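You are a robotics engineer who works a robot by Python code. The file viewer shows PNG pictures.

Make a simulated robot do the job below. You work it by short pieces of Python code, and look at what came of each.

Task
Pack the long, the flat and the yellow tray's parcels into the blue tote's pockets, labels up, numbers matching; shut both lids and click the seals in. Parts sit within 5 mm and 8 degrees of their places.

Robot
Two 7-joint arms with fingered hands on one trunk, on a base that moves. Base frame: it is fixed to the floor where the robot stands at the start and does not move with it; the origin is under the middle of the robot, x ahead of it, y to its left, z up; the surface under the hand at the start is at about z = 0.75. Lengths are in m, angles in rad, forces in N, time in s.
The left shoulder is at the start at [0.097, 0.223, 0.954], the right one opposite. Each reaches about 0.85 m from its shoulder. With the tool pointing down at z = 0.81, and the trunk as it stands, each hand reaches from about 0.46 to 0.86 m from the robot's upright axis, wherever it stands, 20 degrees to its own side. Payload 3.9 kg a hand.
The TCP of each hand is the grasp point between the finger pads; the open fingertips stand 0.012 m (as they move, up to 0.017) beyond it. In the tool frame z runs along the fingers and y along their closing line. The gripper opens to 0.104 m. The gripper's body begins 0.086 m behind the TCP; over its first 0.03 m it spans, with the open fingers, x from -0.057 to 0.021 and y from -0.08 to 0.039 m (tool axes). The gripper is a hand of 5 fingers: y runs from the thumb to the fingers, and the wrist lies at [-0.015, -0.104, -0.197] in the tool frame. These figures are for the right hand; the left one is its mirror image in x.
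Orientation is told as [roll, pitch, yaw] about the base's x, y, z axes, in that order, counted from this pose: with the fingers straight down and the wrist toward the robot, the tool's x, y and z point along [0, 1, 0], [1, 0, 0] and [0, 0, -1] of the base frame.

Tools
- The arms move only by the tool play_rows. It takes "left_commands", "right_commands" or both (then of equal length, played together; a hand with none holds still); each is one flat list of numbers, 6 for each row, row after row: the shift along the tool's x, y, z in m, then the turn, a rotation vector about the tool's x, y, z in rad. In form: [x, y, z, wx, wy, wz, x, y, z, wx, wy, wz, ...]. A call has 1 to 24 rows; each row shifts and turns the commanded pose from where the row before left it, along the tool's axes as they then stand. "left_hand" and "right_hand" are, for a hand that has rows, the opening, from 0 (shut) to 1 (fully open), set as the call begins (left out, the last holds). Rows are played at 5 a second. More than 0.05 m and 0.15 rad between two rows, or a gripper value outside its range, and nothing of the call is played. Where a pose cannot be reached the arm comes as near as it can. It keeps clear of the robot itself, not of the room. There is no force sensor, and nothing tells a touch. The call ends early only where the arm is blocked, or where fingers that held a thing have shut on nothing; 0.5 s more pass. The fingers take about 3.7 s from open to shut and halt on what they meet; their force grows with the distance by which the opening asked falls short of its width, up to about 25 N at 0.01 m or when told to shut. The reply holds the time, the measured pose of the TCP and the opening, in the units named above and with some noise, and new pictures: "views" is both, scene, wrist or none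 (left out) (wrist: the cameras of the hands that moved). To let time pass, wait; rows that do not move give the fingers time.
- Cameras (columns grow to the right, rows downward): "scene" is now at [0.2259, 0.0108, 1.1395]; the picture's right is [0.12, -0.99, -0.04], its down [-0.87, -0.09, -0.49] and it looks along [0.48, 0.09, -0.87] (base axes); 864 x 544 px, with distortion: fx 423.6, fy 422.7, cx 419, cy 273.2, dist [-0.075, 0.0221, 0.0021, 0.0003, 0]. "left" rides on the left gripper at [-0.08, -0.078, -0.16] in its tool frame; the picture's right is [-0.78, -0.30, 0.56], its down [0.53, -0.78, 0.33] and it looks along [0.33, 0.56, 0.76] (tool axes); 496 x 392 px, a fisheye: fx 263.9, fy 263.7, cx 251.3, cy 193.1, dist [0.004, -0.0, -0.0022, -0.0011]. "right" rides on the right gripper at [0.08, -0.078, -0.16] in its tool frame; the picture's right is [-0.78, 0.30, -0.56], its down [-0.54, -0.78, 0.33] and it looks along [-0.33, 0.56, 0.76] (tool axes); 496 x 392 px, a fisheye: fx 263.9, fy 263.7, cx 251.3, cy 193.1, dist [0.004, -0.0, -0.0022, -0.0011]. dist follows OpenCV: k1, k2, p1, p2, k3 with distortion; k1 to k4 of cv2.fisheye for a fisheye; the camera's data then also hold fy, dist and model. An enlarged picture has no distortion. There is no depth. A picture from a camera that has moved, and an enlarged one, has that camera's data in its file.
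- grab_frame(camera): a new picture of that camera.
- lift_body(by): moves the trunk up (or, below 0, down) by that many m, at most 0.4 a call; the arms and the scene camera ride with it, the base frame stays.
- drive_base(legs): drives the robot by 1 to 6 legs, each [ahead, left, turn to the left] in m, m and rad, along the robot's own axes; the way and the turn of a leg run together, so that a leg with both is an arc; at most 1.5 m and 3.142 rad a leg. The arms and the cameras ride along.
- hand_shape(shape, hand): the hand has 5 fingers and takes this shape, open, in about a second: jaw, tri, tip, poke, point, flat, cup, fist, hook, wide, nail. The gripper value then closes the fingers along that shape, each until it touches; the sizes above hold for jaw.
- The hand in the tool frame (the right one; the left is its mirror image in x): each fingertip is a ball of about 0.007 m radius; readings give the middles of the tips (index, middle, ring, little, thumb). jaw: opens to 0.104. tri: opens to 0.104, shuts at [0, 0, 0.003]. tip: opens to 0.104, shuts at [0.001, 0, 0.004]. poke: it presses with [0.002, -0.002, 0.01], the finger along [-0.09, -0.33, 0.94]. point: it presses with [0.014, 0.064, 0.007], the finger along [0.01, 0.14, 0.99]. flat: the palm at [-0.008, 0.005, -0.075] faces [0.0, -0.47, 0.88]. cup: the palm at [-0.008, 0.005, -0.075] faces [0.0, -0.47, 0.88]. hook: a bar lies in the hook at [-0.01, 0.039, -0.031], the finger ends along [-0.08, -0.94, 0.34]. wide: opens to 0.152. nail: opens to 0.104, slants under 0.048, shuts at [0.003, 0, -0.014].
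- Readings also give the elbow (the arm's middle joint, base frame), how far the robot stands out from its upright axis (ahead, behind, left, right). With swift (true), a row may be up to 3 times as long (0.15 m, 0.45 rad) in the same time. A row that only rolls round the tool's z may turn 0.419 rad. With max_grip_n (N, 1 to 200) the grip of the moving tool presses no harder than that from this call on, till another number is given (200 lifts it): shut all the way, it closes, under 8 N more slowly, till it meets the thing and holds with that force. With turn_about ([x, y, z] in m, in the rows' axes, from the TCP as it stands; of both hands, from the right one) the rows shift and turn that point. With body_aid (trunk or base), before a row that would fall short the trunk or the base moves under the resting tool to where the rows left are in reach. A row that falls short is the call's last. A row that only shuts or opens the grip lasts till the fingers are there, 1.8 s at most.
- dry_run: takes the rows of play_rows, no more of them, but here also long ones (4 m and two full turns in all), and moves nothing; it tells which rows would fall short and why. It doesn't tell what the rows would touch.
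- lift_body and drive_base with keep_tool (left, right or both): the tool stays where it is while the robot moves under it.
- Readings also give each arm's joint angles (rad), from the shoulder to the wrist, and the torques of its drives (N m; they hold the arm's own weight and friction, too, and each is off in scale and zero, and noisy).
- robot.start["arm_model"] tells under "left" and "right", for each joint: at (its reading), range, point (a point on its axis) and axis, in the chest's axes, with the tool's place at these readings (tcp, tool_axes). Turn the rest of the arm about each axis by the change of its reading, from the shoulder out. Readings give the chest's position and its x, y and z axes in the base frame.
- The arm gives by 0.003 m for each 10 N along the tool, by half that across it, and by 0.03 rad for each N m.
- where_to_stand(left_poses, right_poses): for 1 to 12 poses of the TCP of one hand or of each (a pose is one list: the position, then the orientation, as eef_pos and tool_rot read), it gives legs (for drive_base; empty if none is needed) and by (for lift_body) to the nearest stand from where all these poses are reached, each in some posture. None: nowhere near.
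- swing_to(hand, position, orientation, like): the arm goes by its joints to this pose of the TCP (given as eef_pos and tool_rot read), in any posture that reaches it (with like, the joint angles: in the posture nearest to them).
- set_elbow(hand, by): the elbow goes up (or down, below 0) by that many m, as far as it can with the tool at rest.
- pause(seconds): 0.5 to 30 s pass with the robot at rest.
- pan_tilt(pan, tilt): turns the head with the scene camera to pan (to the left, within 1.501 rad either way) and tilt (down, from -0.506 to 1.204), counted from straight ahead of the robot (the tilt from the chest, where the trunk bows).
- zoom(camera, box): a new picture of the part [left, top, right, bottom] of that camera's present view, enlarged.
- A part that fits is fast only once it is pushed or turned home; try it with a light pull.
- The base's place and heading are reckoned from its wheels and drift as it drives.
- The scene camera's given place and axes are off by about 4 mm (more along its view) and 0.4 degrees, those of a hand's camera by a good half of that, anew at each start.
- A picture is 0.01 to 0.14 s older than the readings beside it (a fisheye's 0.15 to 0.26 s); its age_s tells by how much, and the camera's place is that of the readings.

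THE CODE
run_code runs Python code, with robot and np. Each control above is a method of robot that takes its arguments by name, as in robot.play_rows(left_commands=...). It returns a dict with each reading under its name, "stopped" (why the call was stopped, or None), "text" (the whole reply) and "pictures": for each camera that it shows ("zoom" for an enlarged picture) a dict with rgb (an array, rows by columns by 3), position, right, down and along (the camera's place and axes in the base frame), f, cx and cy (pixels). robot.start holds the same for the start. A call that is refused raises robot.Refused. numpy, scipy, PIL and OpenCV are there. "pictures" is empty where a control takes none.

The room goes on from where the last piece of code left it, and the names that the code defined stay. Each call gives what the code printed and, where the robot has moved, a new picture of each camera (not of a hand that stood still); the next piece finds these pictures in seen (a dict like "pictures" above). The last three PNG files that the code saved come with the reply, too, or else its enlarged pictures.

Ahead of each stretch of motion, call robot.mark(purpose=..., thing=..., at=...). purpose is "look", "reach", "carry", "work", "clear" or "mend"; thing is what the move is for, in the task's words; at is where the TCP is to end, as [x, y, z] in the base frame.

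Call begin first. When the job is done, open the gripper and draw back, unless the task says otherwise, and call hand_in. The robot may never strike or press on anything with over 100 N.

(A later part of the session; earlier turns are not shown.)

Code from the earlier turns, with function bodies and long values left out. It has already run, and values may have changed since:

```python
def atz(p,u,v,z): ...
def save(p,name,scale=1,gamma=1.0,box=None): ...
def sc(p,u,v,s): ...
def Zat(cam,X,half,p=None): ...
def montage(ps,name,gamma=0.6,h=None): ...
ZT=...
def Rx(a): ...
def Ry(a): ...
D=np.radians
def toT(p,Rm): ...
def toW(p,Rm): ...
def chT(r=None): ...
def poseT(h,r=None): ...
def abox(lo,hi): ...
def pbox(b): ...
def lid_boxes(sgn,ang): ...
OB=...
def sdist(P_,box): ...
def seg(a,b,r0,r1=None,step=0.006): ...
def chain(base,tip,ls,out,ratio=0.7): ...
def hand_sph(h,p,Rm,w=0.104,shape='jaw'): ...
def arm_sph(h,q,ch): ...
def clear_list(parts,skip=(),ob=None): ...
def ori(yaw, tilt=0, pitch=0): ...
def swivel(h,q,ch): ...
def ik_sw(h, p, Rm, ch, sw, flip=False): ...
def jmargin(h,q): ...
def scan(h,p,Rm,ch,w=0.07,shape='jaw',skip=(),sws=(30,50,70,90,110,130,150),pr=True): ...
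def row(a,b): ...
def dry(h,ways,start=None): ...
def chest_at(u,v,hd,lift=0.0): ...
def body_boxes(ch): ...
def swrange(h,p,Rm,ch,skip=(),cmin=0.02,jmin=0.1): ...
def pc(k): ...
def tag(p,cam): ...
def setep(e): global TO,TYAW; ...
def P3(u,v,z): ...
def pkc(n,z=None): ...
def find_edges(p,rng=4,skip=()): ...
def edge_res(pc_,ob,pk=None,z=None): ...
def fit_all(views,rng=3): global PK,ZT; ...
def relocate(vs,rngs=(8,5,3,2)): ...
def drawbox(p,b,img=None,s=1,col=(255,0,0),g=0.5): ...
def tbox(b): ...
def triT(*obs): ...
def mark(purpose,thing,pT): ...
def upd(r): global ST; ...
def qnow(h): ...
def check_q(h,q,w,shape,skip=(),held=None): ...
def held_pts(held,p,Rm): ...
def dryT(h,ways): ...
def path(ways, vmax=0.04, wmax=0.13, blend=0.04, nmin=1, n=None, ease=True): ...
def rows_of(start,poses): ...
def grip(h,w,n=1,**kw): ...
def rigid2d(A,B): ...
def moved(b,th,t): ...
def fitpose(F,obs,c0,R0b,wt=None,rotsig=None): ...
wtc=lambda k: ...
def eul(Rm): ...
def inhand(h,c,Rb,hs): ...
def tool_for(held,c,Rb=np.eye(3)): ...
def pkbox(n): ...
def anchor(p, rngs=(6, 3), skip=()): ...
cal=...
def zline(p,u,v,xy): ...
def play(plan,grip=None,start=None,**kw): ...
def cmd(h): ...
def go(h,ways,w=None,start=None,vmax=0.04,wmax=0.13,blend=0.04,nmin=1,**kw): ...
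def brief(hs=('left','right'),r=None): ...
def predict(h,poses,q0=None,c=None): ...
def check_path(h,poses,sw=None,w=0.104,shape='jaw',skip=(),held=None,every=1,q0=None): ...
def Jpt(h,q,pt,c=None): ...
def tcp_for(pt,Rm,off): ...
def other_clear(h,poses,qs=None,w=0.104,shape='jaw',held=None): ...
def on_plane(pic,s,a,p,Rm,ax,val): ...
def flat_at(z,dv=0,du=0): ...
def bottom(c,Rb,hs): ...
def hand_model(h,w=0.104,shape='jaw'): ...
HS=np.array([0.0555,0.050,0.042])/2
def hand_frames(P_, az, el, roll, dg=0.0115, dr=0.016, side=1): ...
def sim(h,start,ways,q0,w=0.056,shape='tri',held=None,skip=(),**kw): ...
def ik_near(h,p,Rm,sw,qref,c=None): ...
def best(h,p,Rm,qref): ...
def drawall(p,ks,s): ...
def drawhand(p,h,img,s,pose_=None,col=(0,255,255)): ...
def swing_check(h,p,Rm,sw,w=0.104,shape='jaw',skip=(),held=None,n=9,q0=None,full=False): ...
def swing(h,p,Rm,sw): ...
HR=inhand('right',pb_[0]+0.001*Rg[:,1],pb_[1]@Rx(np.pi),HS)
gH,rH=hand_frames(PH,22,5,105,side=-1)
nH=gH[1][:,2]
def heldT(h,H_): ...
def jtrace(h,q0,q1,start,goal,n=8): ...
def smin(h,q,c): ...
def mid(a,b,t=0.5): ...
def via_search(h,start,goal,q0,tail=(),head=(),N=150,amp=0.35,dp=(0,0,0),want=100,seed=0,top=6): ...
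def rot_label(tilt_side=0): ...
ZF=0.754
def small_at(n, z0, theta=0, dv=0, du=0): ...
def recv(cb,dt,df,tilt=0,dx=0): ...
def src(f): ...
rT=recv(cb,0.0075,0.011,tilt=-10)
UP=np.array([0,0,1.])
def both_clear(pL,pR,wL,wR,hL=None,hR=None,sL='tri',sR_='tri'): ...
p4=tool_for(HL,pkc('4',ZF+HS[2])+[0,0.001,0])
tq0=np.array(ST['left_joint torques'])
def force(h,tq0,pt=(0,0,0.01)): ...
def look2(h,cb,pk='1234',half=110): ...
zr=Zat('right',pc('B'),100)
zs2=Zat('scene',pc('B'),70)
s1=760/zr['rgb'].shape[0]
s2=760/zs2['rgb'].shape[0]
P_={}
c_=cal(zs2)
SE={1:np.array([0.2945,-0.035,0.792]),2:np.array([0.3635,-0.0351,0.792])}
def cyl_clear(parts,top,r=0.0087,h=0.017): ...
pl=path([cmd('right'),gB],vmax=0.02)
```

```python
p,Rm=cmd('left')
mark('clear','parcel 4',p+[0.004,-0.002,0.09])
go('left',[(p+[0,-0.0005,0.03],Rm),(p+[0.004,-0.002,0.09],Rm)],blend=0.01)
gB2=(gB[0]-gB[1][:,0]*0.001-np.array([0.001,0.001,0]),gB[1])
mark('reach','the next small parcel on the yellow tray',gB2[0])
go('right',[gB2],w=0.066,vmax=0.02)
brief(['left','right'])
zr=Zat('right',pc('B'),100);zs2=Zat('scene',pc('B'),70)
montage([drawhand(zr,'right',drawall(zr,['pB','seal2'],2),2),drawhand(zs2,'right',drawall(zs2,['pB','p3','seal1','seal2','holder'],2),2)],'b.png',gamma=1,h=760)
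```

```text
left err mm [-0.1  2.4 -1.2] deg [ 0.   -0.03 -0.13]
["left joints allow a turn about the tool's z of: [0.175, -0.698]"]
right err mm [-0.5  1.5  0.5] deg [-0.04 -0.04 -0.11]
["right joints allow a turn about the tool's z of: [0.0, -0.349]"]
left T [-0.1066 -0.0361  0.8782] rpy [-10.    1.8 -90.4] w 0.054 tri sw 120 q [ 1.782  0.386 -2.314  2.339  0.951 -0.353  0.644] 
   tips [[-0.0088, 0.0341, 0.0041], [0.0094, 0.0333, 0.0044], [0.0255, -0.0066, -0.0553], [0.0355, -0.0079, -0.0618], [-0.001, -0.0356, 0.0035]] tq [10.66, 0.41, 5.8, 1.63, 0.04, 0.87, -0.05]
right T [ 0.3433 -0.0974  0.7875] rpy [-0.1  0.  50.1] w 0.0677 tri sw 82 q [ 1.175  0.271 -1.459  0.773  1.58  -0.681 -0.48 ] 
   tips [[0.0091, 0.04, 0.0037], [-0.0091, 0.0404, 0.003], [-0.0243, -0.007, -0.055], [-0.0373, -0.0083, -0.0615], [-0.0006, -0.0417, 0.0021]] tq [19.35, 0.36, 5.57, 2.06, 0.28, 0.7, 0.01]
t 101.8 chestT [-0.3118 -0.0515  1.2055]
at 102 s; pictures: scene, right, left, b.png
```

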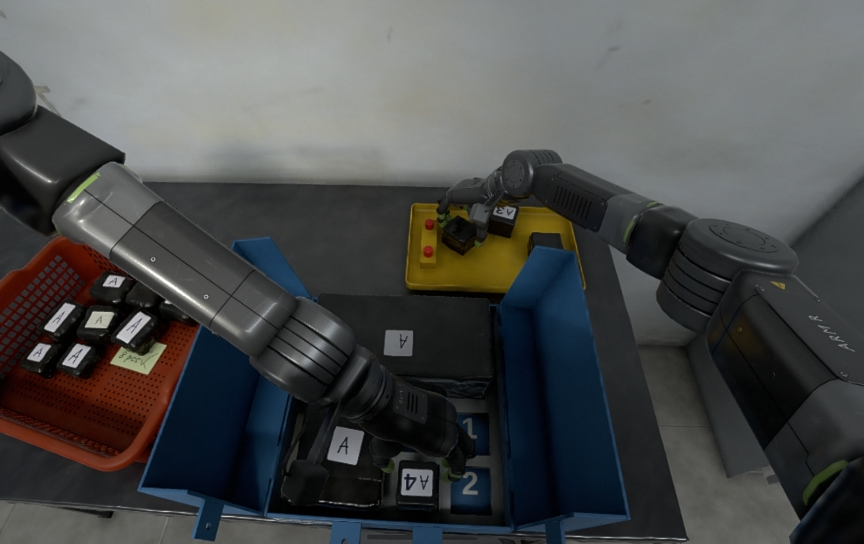

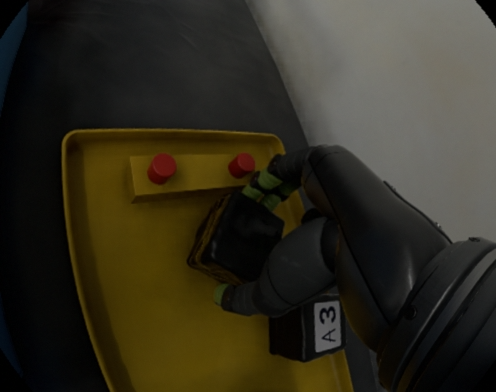

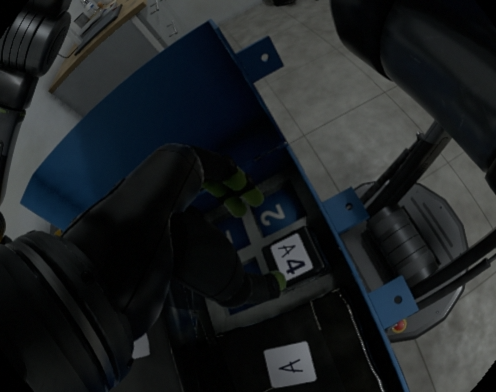

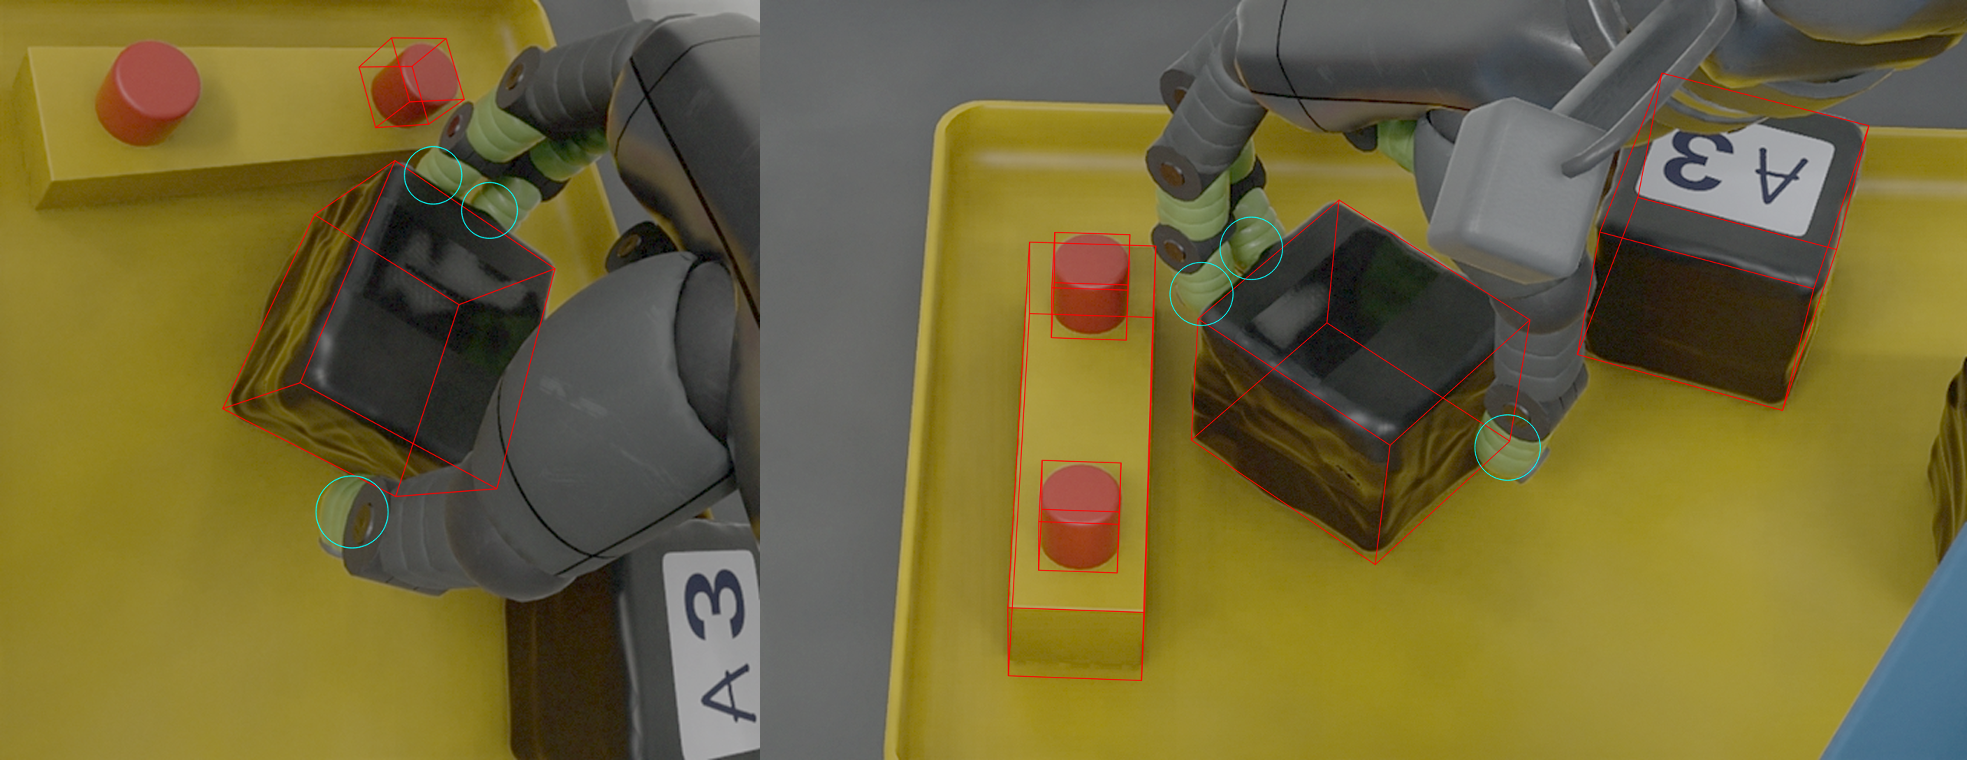

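```python
grip('right',0.044,max_grip_n=14)
brief(['right'])
print('old HR',np.round(HR[0],4),np.round(HR[1],3))
Rb=OB['pB'][1]@np.diag([1,-1,-1.])
HR=inhand('right',pc('B'),Rb,HS);print(np.round(HR[0],4),np.round(HR[1],3))
zr=Zat('right',pc('B'),100);zs2=Zat('scene',pc('B'),70)
montage([drawall(zr,['pB'],2),drawall(zs2,['pB'],2)],'b.png',gamma=1,h=760)
OBB=OB.pop('pB')
sR=cmd('right');sL=cmd('left')
oR=via_search('right',sR,gH,qnow('right'),head=[(sR[0]+UP*0.12,sR[1])],N=80,want=60,top=5)
rW=(rT[0]+nH*0.09,rT[1])
oL=via_search('left',sL,rW,qnow('left'),N=60,want=100,top=5)
```

```text
right T [ 0.3432 -0.0972  0.7874] rpy [-0.1  0.  50.1] w 0.0515 tri sw 82 q [ 1.175  0.269 -1.459  0.771  1.58  -0.681 -0.48 ] 
   tips [[0.0085, 0.0315, 0.0043], [-0.0077, 0.0325, 0.005], [-0.0249, -0.0066, -0.0606], [-0.0355, -0.0079, -0.0671], [-0.0001, -0.0348, 0.0033]] tq [19.0, 0.04, 5.57, 1.85, 0.23, 0.74, 0.04]
t 103.1 chestT [-0.3117 -0.0514  1.2055]
old HR [-0.0004 -0.0003  0.0123] [[ 0.001 -0.999 -0.032]
 [ 1.     0.001  0.006]
 [-0.006 -0.032  0.999]]
[-0.0006  0.0005  0.0119] [[ 0.002 -1.     0.001]
 [ 1.     0.002 -0.   ]
 [-0.     0.001  1.   ]]
0.00 [0. 0. 0.] n18 sw 72 smin 0.055 dq 0.10 j 0.44 [ 1.06  0.89 -1.04  1.77  2.42 -0.57  0.7 ]
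0.01 [0.01 0.   0.  ] n18 sw 72 smin 0.055 dq 0.10 j 0.44 [ 1.06  0.89 -1.05  1.77  2.43 -0.57  0.7 ]
0.01 [ 0.01  0.   -0.01] n18 sw 72 smin 0.055 dq 0.10 j 0.44 [ 1.06  0.89 -1.04  1.77  2.42 -0.57  0.7 ]
0.01 [-0.   -0.01 -0.01] n18 sw 72 smin 0.055 dq 0.10 j 0.44 [ 1.06  0.89 -1.04  1.77  2.42 -0.57  0.7 ]
0.01 [-0.01  0.01  0.01] n18 sw 72 smin 0.055 dq 0.10 j 0.44 [ 1.06  0.89 -1.04  1.77  2.42 -0.57  0.7 ]
0.12 [ 0.01 -0.05  0.11] n15 sw 105 smin 0.051 dq 0.12 j 0.15 [ 1.53  0.94 -1.97  1.9   1.19  1.01  0.54]
0.14 [-0.04 -0.14 -0.  ] n15 sw 110 smin 0.054 dq 0.14 j 0.12 [ 1.62  0.91 -2.09  1.9   1.24  1.07  0.52]
0.15 [0.11 0.03 0.09] n15 sw 110 smin 0.049 dq 0.12 j 0.11 [ 1.64  0.9  -2.12  1.9   1.25  1.08  0.51]
0.16 [-0.12  0.    0.1 ] n15 sw 107 smin 0.053 dq 0.12 j 0.16 [ 1.57  0.93 -2.02  1.9   1.21  1.03  0.53]
0.17 [-0.07  0.06  0.14] n15 sw 106 smin 0.051 dq 0.12 j 0.16 [ 1.54  0.93 -1.99  1.9   1.19  1.02  0.54]
at 103 s; pictures: scene, right, b.png
```

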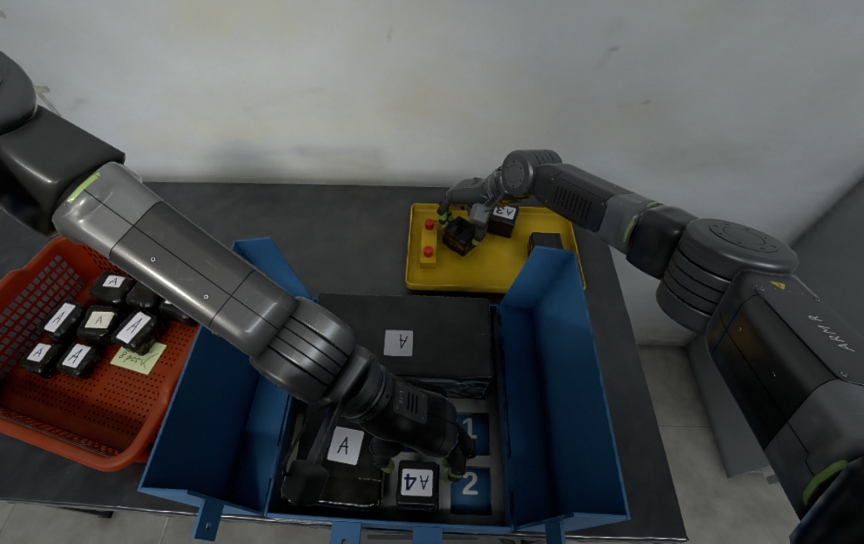

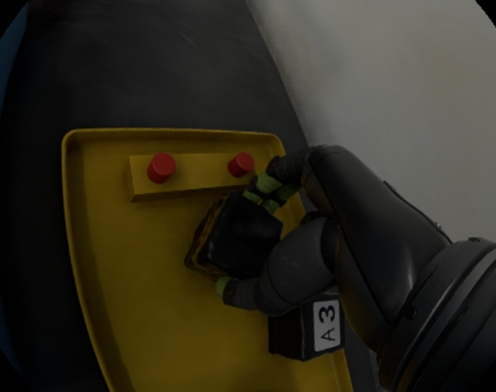

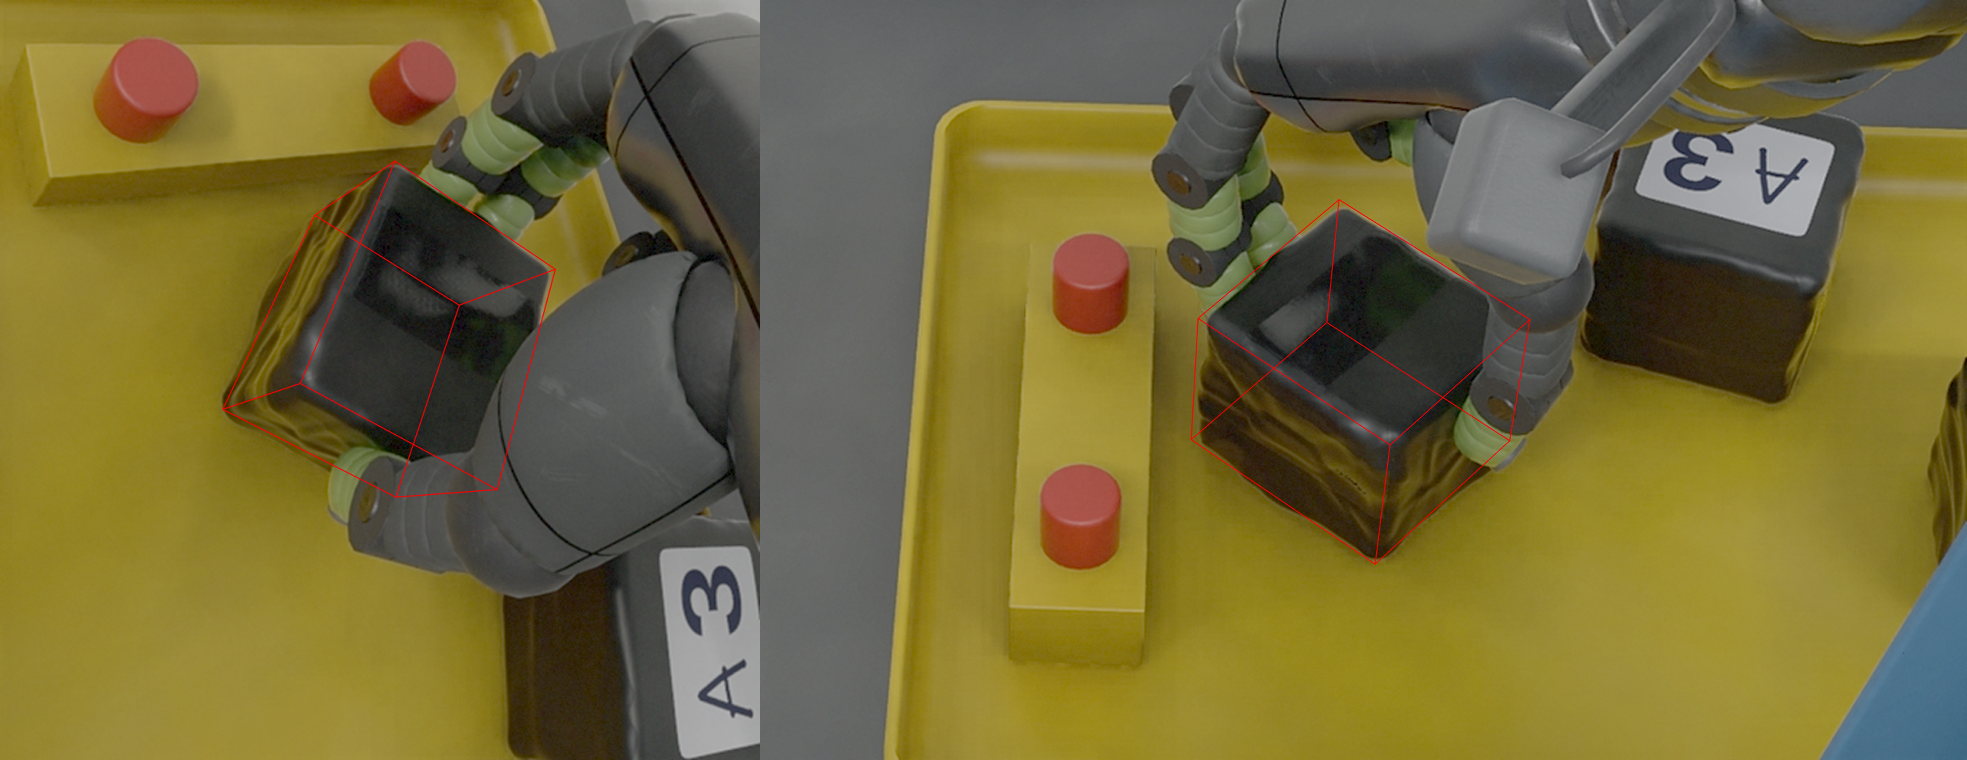

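```python
HR=(np.array([HR[0][0],-0.001,HR[0][2]]),HR[1],HS)
X=np.array([-0.14,-0.14,0.79])
zl=Zat('left',X,75);zs=Zat('scene',X,80)
montage([drawall(zl,['wR','wN','p4'],2),drawall(zs,['wR','wN','p4'],2)],'a.png',gamma=1,h=760)
montage([zl,zs],'b.png',gamma=0.5,h=760)
```

```text
at 103 s; pictures: a.png, b.png
```

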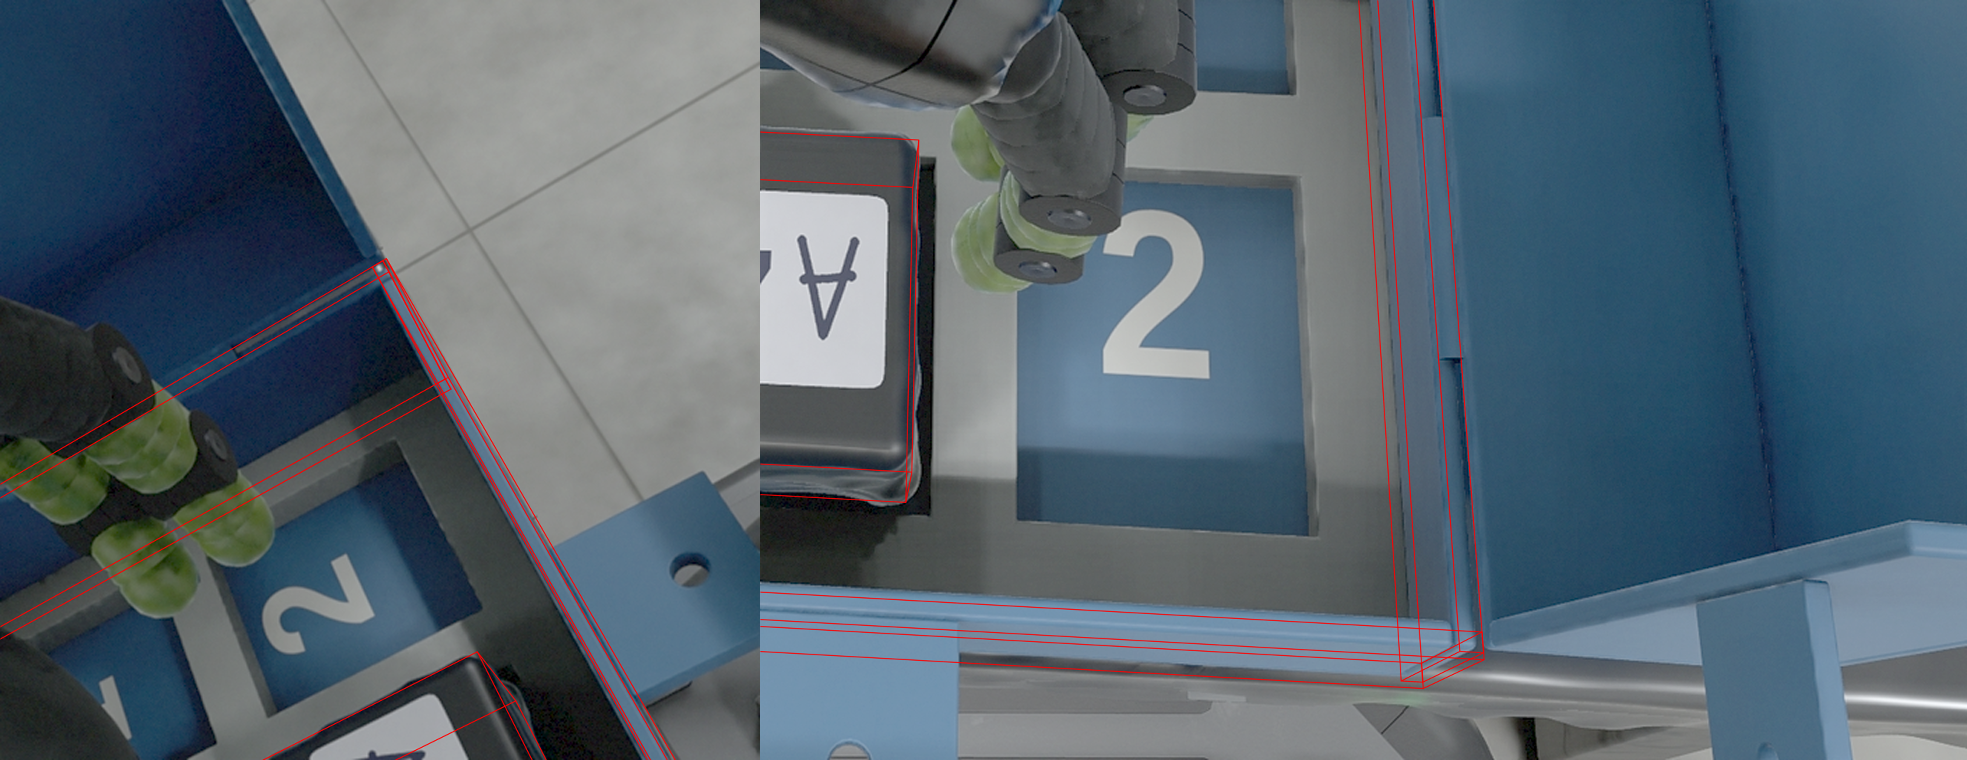

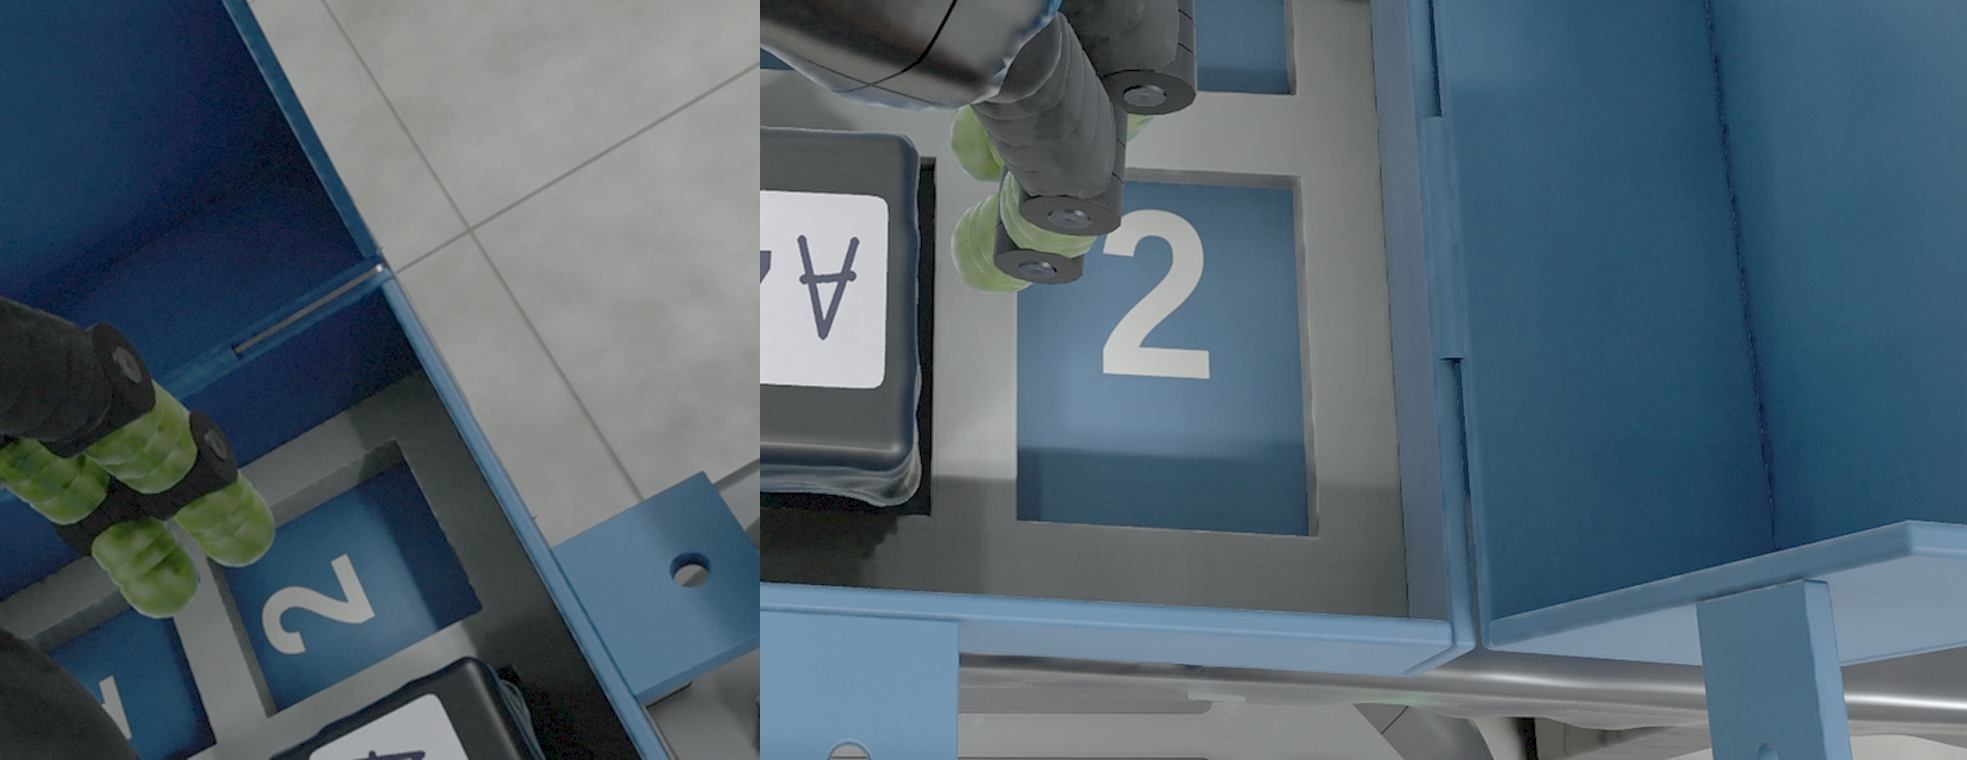

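```python
for k,a,b in [('rim',(381,286),(689,620)),('hinge',(236,352),(692,359)),('pk',(397,441),(559,536))]:
    print(k,triT((zl,s1,*a),(zs,s2,*b)))
for b in((648,615),(611,0),(559,536),(541,176)):print(np.round(atz(*sc(cal(zs),*b,s2),ZT),4))
for b in((689,620),(645,0)):print(np.round(atz(*sc(cal(zs),*b,s2),0.811),4))
for a in((424,373),(397,441)):print(np.round(atz(*sc(cal(zl),*a,s1),ZT),4))
hm=hand_model('left',0.048,'tri')
for k in('index','middle','thumb'):print(k,np.round(hm[k][::3],4).tolist())
```

```text
rim (array([-0.158 , -0.1519,  0.8101]), [0.0006209676917550734, 0.0006209676917550696])
hinge (array([-0.1182, -0.1555,  0.8118]), [0.0005855396261896363, 0.0005855396261896566])
pk (array([-0.1416, -0.1368,  0.7657]), [0.0005878344020547783, 0.0005878344020548104])
[-0.1532 -0.152   0.7687]
[-0.0455 -0.1525  0.7687]
[-0.1414 -0.1365  0.7687]
[-0.0796 -0.1364  0.7687]
[-0.1575 -0.1518  0.811 ]
[-0.0563 -0.1518  0.811 ]
[-0.1575 -0.1499  0.7687]
[-0.1424 -0.1349  0.7687]
index [[-0.011, 0.02, -0.072, 0.011], [-0.0106, 0.0306, -0.0559, 0.0104], [-0.0102, 0.0412, -0.0399, 0.0097], [-0.0099, 0.0437, -0.0283, 0.0092], [-0.0093, 0.0408, -0.0097, 0.0085], [-0.0091, 0.0369, -0.0044, 0.0077], [-0.0088, 0.031, 0.0035, 0.0073]]
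middle [[0.01, 0.028, -0.075, 0.011], [0.0099, 0.0385, -0.0598, 0.0104], [0.0098, 0.049, -0.0447, 0.0099], [0.0097, 0.056, -0.0346, 0.0095], [0.0095, 0.0498, -0.0176, 0.0089], [0.0093, 0.0456, -0.0063, 0.008], [0.0093, 0.0368, -0.0004, 0.0076]]
thumb [[-0.0, -0.027, -0.1, 0.017], [-0.0, -0.0336, -0.0816, 0.0151], [-0.0, -0.0401, -0.0632, 0.0132], [-0.0, -0.0445, -0.051, 0.011], [-0.0, -0.0429, -0.03, 0.0104], [-0.0, -0.0418, -0.016, 0.009], [-0.0, -0.0369, -0.007, 0.0085], [-0.0, -0.032, 0.002, 0.008]]
at 103 s; pictures: none, as the robot has not moved
```

```python
OB['wR']=abox((-0.162,-0.157,0.75),(0.162,-0.1515,0.8115));OB['wN']=abox((-0.1625,-0.157,0.75),(-0.1578,0.155,0.8115))
ZF=0.7555
near={k:OB[k] for k in('wR','wN','p4','plong','insert','Rlid_back','Rlid_near')}
def place_cl(n,dt,df,tilt,dx,z0,th,dv,shape,w=0.054,du=0):
    c,Rb=small_at(n,z0,th,dv,du);p_,R_=recv((c,Rb,HS),dt,df,tilt,dx)
    hs=hand_sph('left',p_,R_,w,shape);hs={k:hs[k] for k in('index','middle','thumb','ring','little')}
    return clear_list(hs,ob=near)
import itertools
for n,tilts in(('2',(-10,0,10)),('1',(0,5,10))):
  for shape in('tri','tip'):
    for tilt in tilts:
        best=[]
        dfmin=0.005+0.009*abs(np.sin(D(tilt))) if shape=='tri' else 0.005
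        for dt,th in itertools.product((0.006,0.009,0.012,0.015,0.018),(0,4,8,12,16)):
            for z0 in np.arange(0.756,0.775,0.001):
                dv=0.0027-max(0,ZT-z0)*np.tan(D(th))-0.0008
                cl=place_cl(n,dt,dfmin,tilt,0,z0,th,dv,shape)
                if cl[0][0]>0.0:best.append((round(z0-ZF+0.025*np.sin(D(th)),4),round(z0,3),dt,th,round(dv,4),cl[:2]));break
        best.sort();print(n,shape,tilt,'df %.4f'%dfmin)
        for b in best[:3]:print('    ',*b)
```

```text
2 tri -10 df 0.0066
     0.016 0.768 0.006 8 0.0018 [(0.0002, 'thumb', 'p4'), (0.0031, 'middle', 'wR')]
     0.0162 0.77 0.012 4 0.0019 [(0.0004, 'thumb', 'p4'), (0.0005, 'middle', 'wR')]
     0.0172 0.771 0.009 4 0.0019 [(0.0005, 'middle', 'wR'), (0.0009, 'middle', 'Rlid_back')]
2 tri 0 df 0.0050
     0.0132 0.767 0.009 4 0.0018 [(0.0004, 'thumb', 'p4'), (0.0005, 'middle', 'wR')]
     0.0142 0.768 0.006 4 0.0018 [(0.0006, 'middle', 'wR'), (0.0009, 'middle', 'Rlid_back')]
     0.016 0.768 0.006 8 0.0018 [(0.0002, 'thumb', 'p4'), (0.006, 'middle', 'wR')]
2 tri 10 df 0.0066
     0.0132 0.767 0.009 4 0.0018 [(0.0001, 'middle', 'wR'), (0.0005, 'thumb', 'p4')]
     0.0142 0.768 0.006 4 0.0018 [(0.0002, 'middle', 'wR'), (0.0004, 'middle', 'Rlid_back')]
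     0.016 0.768 0.006 8 0.0018 [(0.0002, 'thumb', 'p4'), (0.0057, 'middle', 'wR')]
2 tip -10 df 0.0050
     0.0092 0.763 0.006 4 0.0015 [(0.0001, 'thumb', 'p4'), (0.0017, 'index', 'wR')]
     0.0115 0.767 0.012 0 0.0019 [(0.0003, 'index', 'wR'), (0.0009, 'thumb', 'p4')]
     0.0132 0.767 0.009 4 0.0018 [(0.0004, 'thumb', 'p4'), (0.0043, 'index', 'wR')]
2 tip 0 df 0.0050
     0.0092 0.763 0.006 4 0.0015 [(0.0001, 'thumb', 'p4'), (0.0014, 'index', 'wR')]
     0.0125 0.768 0.012 0 0.0019 [(0.0004, 'index', 'wR'), (0.0016, 'thumb', 'p4')]
     0.0132 0.767 0.009 4 0.0018 [(0.0004, 'thumb', 'p4'), (0.004, 'index', 'wR')]
2 tip 10 df 0.0050
     0.0092 0.763 0.006 4 0.0015 [(0.0001, 'thumb', 'p4'), (0.0007, 'index', 'wR')]
     0.0132 0.767 0.009 4 0.0018 [(0.0004, 'thumb', 'p4'), (0.0036, 'index', 'wR')]
     0.0135 0.769 0.012 0 0.0019 [(0.0004, 'index', 'wR'), (0.0022, 'thumb', 'p4')]
1 tri 0 df 0.0050
     0.005 0.757 0.018 8 0.0003 [(0.0007, 'middle', 'wR'), (0.0015, 'little', 'plong')]
     0.0057 0.756 0.006 12 -0.0008 [(0.0014, 'middle', 'wR'), (0.0033, 'little', 'plong')]
     0.0057 0.756 0.009 12 -0.0008 [(0.0023, 'middle', 'wR'), (0.0031, 'little', 'plong')]
1 tri 5 df 0.0058
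     0.005 0.757 0.018 8 0.0003 [(0.0005, 'middle', 'wR'), (0.0031, 'thumb', 'insert')]
     0.0057 0.756 0.006 12 -0.0008 [(0.0011, 'middle', 'wR'), (0.0047, 'middle', 'Rlid_back')]
     0.0057 0.756 0.009 12 -0.0008 [(0.0021, 'middle', 'wR'), (0.0056, 'middle', 'Rlid_back')]
1 tri 10 df 0.0066
     0.005 0.757 0.018 8 0.0003 [(0.0003, 'middle', 'wR'), (0.0031, 'thumb', 'insert')]
     0.0057 0.756 0.006 12 -0.0008 [(0.0008, 'middle', 'wR'), (0.0045, 'middle', 'Rlid_back')]
     0.0057 0.756 0.009 12 -0.0008 [(0.0018, 'middle', 'wR'), (0.0054, 'middle', 'Rlid_back')]
1 tip 0 df 0.0050
     0.0022 0.756 0.015 4 0.001 [(0.0006, 'index', 'wR'), (0.0015, 'little', 'plong')]
     0.0022 0.756 0.018 4 0.001 [(0.0009, 'little', 'plong'), (0.0016, 'index', 'wR')]
     0.004 0.756 0.006 8 0.0001 [(0.0021, 'index', 'wR'), (0.0031, 'little', 'plong')]
1 tip 5 df 0.0050
     0.0022 0.756 0.015 4 0.001 [(0.0004, 'index', 'wR'), (0.0059, 'index', 'Rlid_back')]
     0.0022 0.756 0.018 4 0.001 [(0.0014, 'index', 'wR'), (0.0029, 'thumb', 'insert')]
     0.004 0.756 0.006 8 0.0001 [(0.0018, 'index', 'wR'), (0.0069, 'index', 'Rlid_back')]
1 tip 10 df 0.0050
     0.0022 0.756 0.015 4 0.001 [(0.0003, 'index', 'wR'), (0.0057, 'index', 'Rlid_back')]
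     0.0022 0.756 0.018 4 0.001 [(0.0012, 'index', 'wR'), (0.0029, 'thumb', 'insert')]
     0.004 0.756 0.006 8 0.0001 [(0.0016, 'index', 'wR'), (0.0067, 'index', 'Rlid_back')]
at 103 s; pictures: none, as the robot has not moved
```

```python
for n,tilts in(('2',(-10,-5,0)),):
  for shape in('tri',):
    for tilt in tilts:
        best=[]
        dfmin=0.005+0.009*abs(np.sin(D(tilt)))
        for dt,th in itertools.product((0.005,0.007,0.009,0.012),(0,2,4,6,8)):
            for z0 in np.arange(0.756,0.775,0.0005):
                dv=0.0027-max(0,ZT-z0)*np.tan(D(th))-0.0008
                cl=place_cl(n,dt,dfmin,tilt,0,z0,th,dv,shape,w=0.051)
                if cl[0][0]>0.0:best.append((round(z0-ZF+0.025*np.sin(D(th)),4),round(z0,4),dt,th,round(dv,4),cl[:2]));break
        best.sort();print(n,shape,tilt,'df %.4f'%dfmin)
        for b in best[:5]:print('    ',*b)
        _,z0,dt,th,dv,_=best[0];p_,R_=recv((*small_at(n,z0,th,dv),HS),dt,dfmin,tilt)
        print('   body',clear_list(hand_sph('left',p_,R_,0.05,'tri'),ob=body_boxes(chT()))[0],clear_list(hand_sph('left',p_+UP*0.04,R_,0.05,'tri'),ob=body_boxes(chT()))[0]);scan('left',p_,R_,chT(),0.051,'tri',sws=(90,100,110,120,130))
```

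```text
2 tri -10 df 0.0066
     0.013 0.765 0.005 8 0.0014 [(0.0004, 'middle', 'wR'), (0.0006, 'thumb', 'p4')]
     0.0141 0.767 0.009 6 0.0017 [(0.0005, 'middle', 'wR'), (0.0005, 'thumb', 'p4')]
     0.0145 0.7665 0.007 8 0.0016 [(0.0002, 'thumb', 'p4'), (0.0023, 'middle', 'wR')]
     0.0146 0.7675 0.007 6 0.0018 [(0.0004, 'middle', 'wR'), (0.002, 'thumb', 'p4')]
     0.0151 0.768 0.005 6 0.0018 [(0.0003, 'middle', 'wR'), (0.0021, 'middle', 'Rlid_back')]
   body (0.0309, 'cam', 'chest') (0.0233, 'cam', 'chest')
  hand [(0.0004, 'middle', 'wR'), (0.0006, 'thumb', 'p4'), (0.0032, 'middle', 'Rlid_back')] 
  q4 2.11 90:j0.40 c0.032 | 100:j0.40 c0.057 | 110:j0.28 c0.082 | 120:j0.16 c0.092 | 130:j0.05 c0.092
2 tri -5 df 0.0058
     0.0125 0.7645 0.005 8 0.0013 [(0.0003, 'thumb', 'p4'), (0.0017, 'middle', 'wR')]
     0.0126 0.7655 0.007 6 0.0016 [(0.0003, 'middle', 'wR'), (0.0008, 'thumb', 'p4')]
     0.0131 0.766 0.005 6 0.0016 [(0.0002, 'middle', 'wR'), (0.0021, 'middle', 'Rlid_back')]
     0.0136 0.7665 0.009 6 0.0017 [(0.0002, 'thumb', 'p4'), (0.0018, 'middle', 'wR')]
     0.0142 0.768 0.009 4 0.0018 [(0.0002, 'middle', 'wR'), (0.0015, 'middle', 'Rlid_back')]
   body (0.0226, 'cam', 'chest') (0.0076, 'cam', 'chest')
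  hand [(0.0003, 'thumb', 'p4'), (0.0017, 'middle', 'wR'), (0.0039, 'middle', 'Rlid_back')] 
  q4 2.16 90:j0.35 c0.032 | 100:j0.35 c0.058 | 110:j0.26 c0.083 | 120:j0.14 c0.104 | 130:j0.03 c0.104
2 tri 0 df 0.0050
     0.0111 0.764 0.005 6 0.0014 [(0.0001, 'middle', 'wR'), (0.0012, 'thumb', 'p4')]
     0.0111 0.764 0.007 6 0.0014 [(0.0001, 'thumb', 'p4'), (0.0007, 'middle', 'wR')]
     0.0122 0.766 0.009 4 0.0017 [(0.0002, 'middle', 'wR'), (0.0011, 'thumb', 'p4')]
     0.0125 0.7645 0.005 8 0.0013 [(0.0002, 'thumb', 'p4'), (0.0034, 'middle', 'wR')]
     0.0127 0.7665 0.007 4 0.0017 [(0.0001, 'middle', 'wR'), (0.0013, 'middle', 'Rlid_back')]
   body (0.0183, 'cam', 'chest') (-0.0079, 'cam', 'chest')
  hand [(0.0001, 'middle', 'wR'), (0.0012, 'thumb', 'p4'), (0.0022, 'middle', 'Rlid_back')] 
  q4 2.20 90:j0.31 c0.037 | 100:j0.31 c0.064 | 110:j0.24 c0.091 | 120:j0.13 c0.108 | 130:j0.03 c0.113
at 103 s; pictures: none, as the robot has not moved
```

```python
sR=cmd('right');sL=cmd('left')
cbH=(gH[0]+gH[1]@HR[0],gH[1]@HR[1],HS)
r_=recv(cbH,0.009,0.0065,tilt=-3);rW=(r_[0]+nH*0.06,r_[1])
plR=path([sR,(sR[0]+UP*0.12,sR[1]),gH],blend=0.06)
oL=via_search('left',sL,(rW[0]+nH*0.03,rW[1]),qnow('left'),tail=[rW],N=60,want=100,top=3)
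plL=path([sL,oL[0][4],(rW[0]+nH*0.03,rW[1]),rW],blend=0.06,n=len(plR)+1)
print(len(plL),len(plR),both_clear(plL,plR,0.07,0.052,None,HR))
check_path('right',plR,None,0.052,'tri',every=2,held=HR);check_path('left',plL,None,0.07,'tri',every=2)
print(dryT('left',plL).split('\n')[0],dryT('right',plR).split('\n')[0])
```

```text
0.00 [0. 0. 0.] n15 sw 104 smin 0.052 dq 0.13 j 0.14 [ 1.5   0.87 -1.97  1.96  1.4   1.02  0.24]
0.01 [0.01 0.   0.  ] n15 sw 104 smin 0.052 dq 0.13 j 0.14 [ 1.5   0.87 -1.97  1.96  1.4   1.01  0.24]
0.01 [ 0.01  0.   -0.01] n15 sw 105 smin 0.052 dq 0.13 j 0.12 [ 1.52  0.86 -1.99  1.96  1.41  1.02  0.24]
19 18 [0.237, 0.232, 0.228, 0.232, 0.238, 0.246, 0.246, 0.223, 0.2, 0.175, 0.151, 0.129, 0.109, 0.092, 0.08, 0.075, 0.069, 0.054, 0.046]
0 [ 0.344 -0.099  0.803] sw 82 j0.69 (0.017, 'index', 'seal2') (0.0293, 'fore', 'Rlid_far') (0.0126, 'held', 'holder') body 0.241
2 [ 0.342 -0.099  0.878] sw 84 j0.77 (0.0786, 'index', 'seal2') (0.0885, 'fore', 'Rlid_far') (0.0581, 'held', 'p3') body 0.261
4 [ 0.323 -0.096  0.938] sw 80 j0.85 (0.1317, 'thumb', 'Rlid_far') (0.1297, 'fore', 'Rlid_far') (0.1178, 'held', 'seal2') body 0.271
6 [ 0.3   -0.094  0.973] sw 77 j0.91 (0.1145, 'thumb', 'Rlid_far') (0.1438, 'fore', 'Rlid_far') (0.1315, 'held', 'Rlid_far') body 0.277
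8 [ 0.277 -0.091  1.008] sw 75 j0.89 (0.1077, 'thumb', 'Rlid_far') (0.153, 'fore', 'Rlid_far') (0.1178, 'held', 'Rlid_far') body 0.283
10 [ 0.254 -0.089  1.043] sw 73 j0.77 (0.115, 'thumb', 'Rlid_far') (0.157, 'fore', 'Rlid_far') (0.1135, 'held', 'Rlid_far') body 0.289
12 [ 0.231 -0.086  1.078] sw 72 j0.65 (0.1331, 'little', 'Rlid_far') (0.1558, 'fore', 'Rlid_far') (0.1273, 'held', 'Rlid_far') body 0.294
14 [ 0.208 -0.083  1.112] sw 72 j0.54 (0.1312, 'palm', 'Rlid_far') (0.1507, 'fore', 'Rlid_far') (0.151, 'held', 'Rlid_far') body 0.293
16 [ 0.188 -0.081  1.144] sw 72 j0.45 (0.129, 'palm', 'Rlid_far') (0.1452, 'fore', 'Rlid_far') (0.1804, 'held', 'Rlid_far') body 0.284
17 [ 0.184 -0.081  1.149] sw 72 j0.44 (0.1297, 'palm', 'Rlid_far') (0.1448, 'fore', 'Rlid_far') (0.1854, 'held', 'Rlid_far') body 0.282
0 [-0.101 -0.035  0.886] sw 120 j0.17 (0.0787, 'middle', 'p4') (0.1354, 'fore', 'Llid_near')  body 0.032
2 [-0.074 -0.028  0.917] sw 120 j0.15 (0.0937, 'middle', 'plong') (0.1237, 'fore', 'Llid_top')  body 0.049
4 [-0.045 -0.021  0.949] sw 120 j0.16 (0.0935, 'thumb', 'plong') (0.1061, 'fore', 'Llid_top')  body 0.066
6 [-0.017 -0.013  0.981] sw 119 j0.14 (0.1006, 'thumb', 'plong') (0.0917, 'fore', 'Llid_top')  body 0.086
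8 [ 0.012 -0.006  1.014] sw 116 j0.18 (0.0906, 'neck', 'Llid_top') (0.0804, 'fore', 'Llid_top')  body 0.106
10 [0.04  0.002 1.046] sw 113 j0.26 (0.081, 'neck', 'Llid_top') (0.0708, 'fore', 'Llid_top')  body 0.125
12 [0.069 0.009 1.079] sw 111 j0.35 (0.0722, 'neck', 'Llid_top') (0.0619, 'fore', 'Llid_top')  body 0.141
14 [0.097 0.017 1.111] sw 109 j0.43 (0.0644, 'neck', 'Llid_top') (0.0541, 'fore', 'Llid_top')  body 0.156
16 [0.128 0.019 1.143] sw 106 j0.50 (0.0601, 'neck', 'Llid_top') (0.0497, 'fore', 'Llid_top')  body 0.172
18 [0.15  0.    1.156] sw 104 j0.56 (0.0666, 'neck', 'Llid_top') (0.0562, 'fore', 'Llid_top')  body 0.185
every row is in reach every row is in reach
at 103 s; pictures: scene
```

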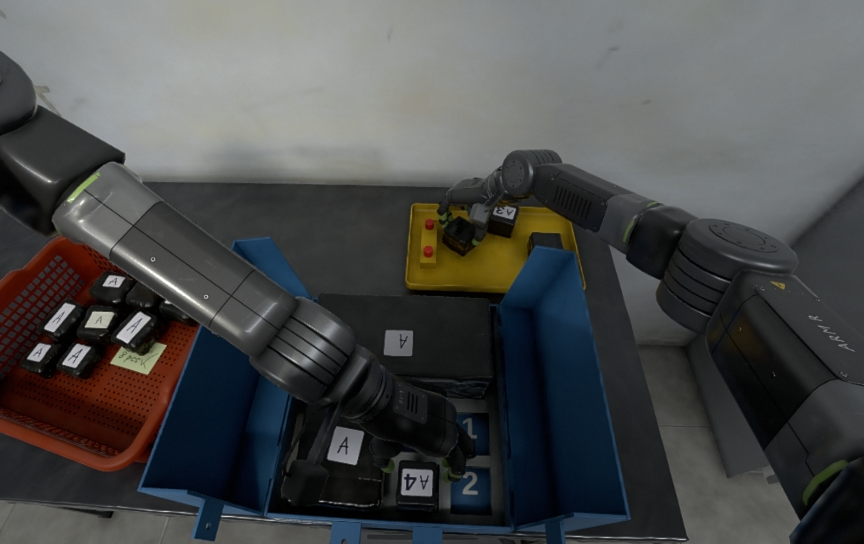

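```python
mark('carry','the small parcel, to turn its label up',gH[0])
play({'left':plL,'right':plR},{'left':0.068})
brief(['left','right'])
def look3(cb):
    zl=Zat('left',cb[0],90);zs=Zat('scene',cb[0],70);zr=Zat('right',cb[0],90)
    montage([drawhand(zl,'left',drawbox(zl,cb,s=2),2),drawhand(zs,'left',drawbox(zs,cb,s=1),1)[:,160:704],drawbox(zr,cb,s=2)],'a.png',gamma=1,h=640);return zl,zs,zr
cb=heldT('right',HR);zl,zs,zr=look3(cb)
z4=Zat('scene',pkc('4')+[0.03,-0.03,0],100);img=drawall(z4,['p4','pflat'],2)
for n in '1234':img=drawbox(z4,pkbox(n),img,s=2,col=(0,255,0))
save(img,'b.png')
```

```text
left err mm [ 1.1 -2.2 -1.1] deg [-0.08 -0.17 -0.39]
right err mm [ 2.6 -0.3  1.6] deg [0.15 0.2  0.11]
["left joints allow a turn about the tool's z of: [3.665, -1.396]", "right joints allow a turn about the tool's z of: [2.269, -2.443]"]
left T [ 0.1515 -0.0018  1.1551] rpy [-87.5 -75.2  17.2] w 0.0679 tri sw 97 q [ 1.347  0.892 -1.77   1.957  1.316  0.906  0.264] 
   tips [[-0.009, 0.0408, 0.0033], [0.009, 0.0413, 0.004], [0.0255, -0.0066, -0.0553], [0.0355, -0.0079, -0.0618], [0.0, -0.042, 0.0023]] tq [10.95, 1.31, 8.89, 1.94, 0.18, 1.23, -0.08]
right T [ 0.1869 -0.0809  1.1506] rpy [95.4 15.1 23.5] w 0.0508 tri sw 74 q [ 1.091  0.897 -1.077  1.763  2.464 -0.567  0.674] 
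   tips [[0.0085, 0.0315, 0.0043], [-0.0078, 0.0331, 0.0037], [-0.0252, -0.0034, -0.0657], [-0.0365, -0.0054, -0.0708], [-0.001, -0.0358, 0.004]] tq [14.23, 2.87, 7.56, 2.25, 0.47, 0.65, 0.05]
t 107.5 chestT [-0.3124 -0.0515  1.2053]
at 107 s; pictures: scene, right, left, a.png, b.png
```

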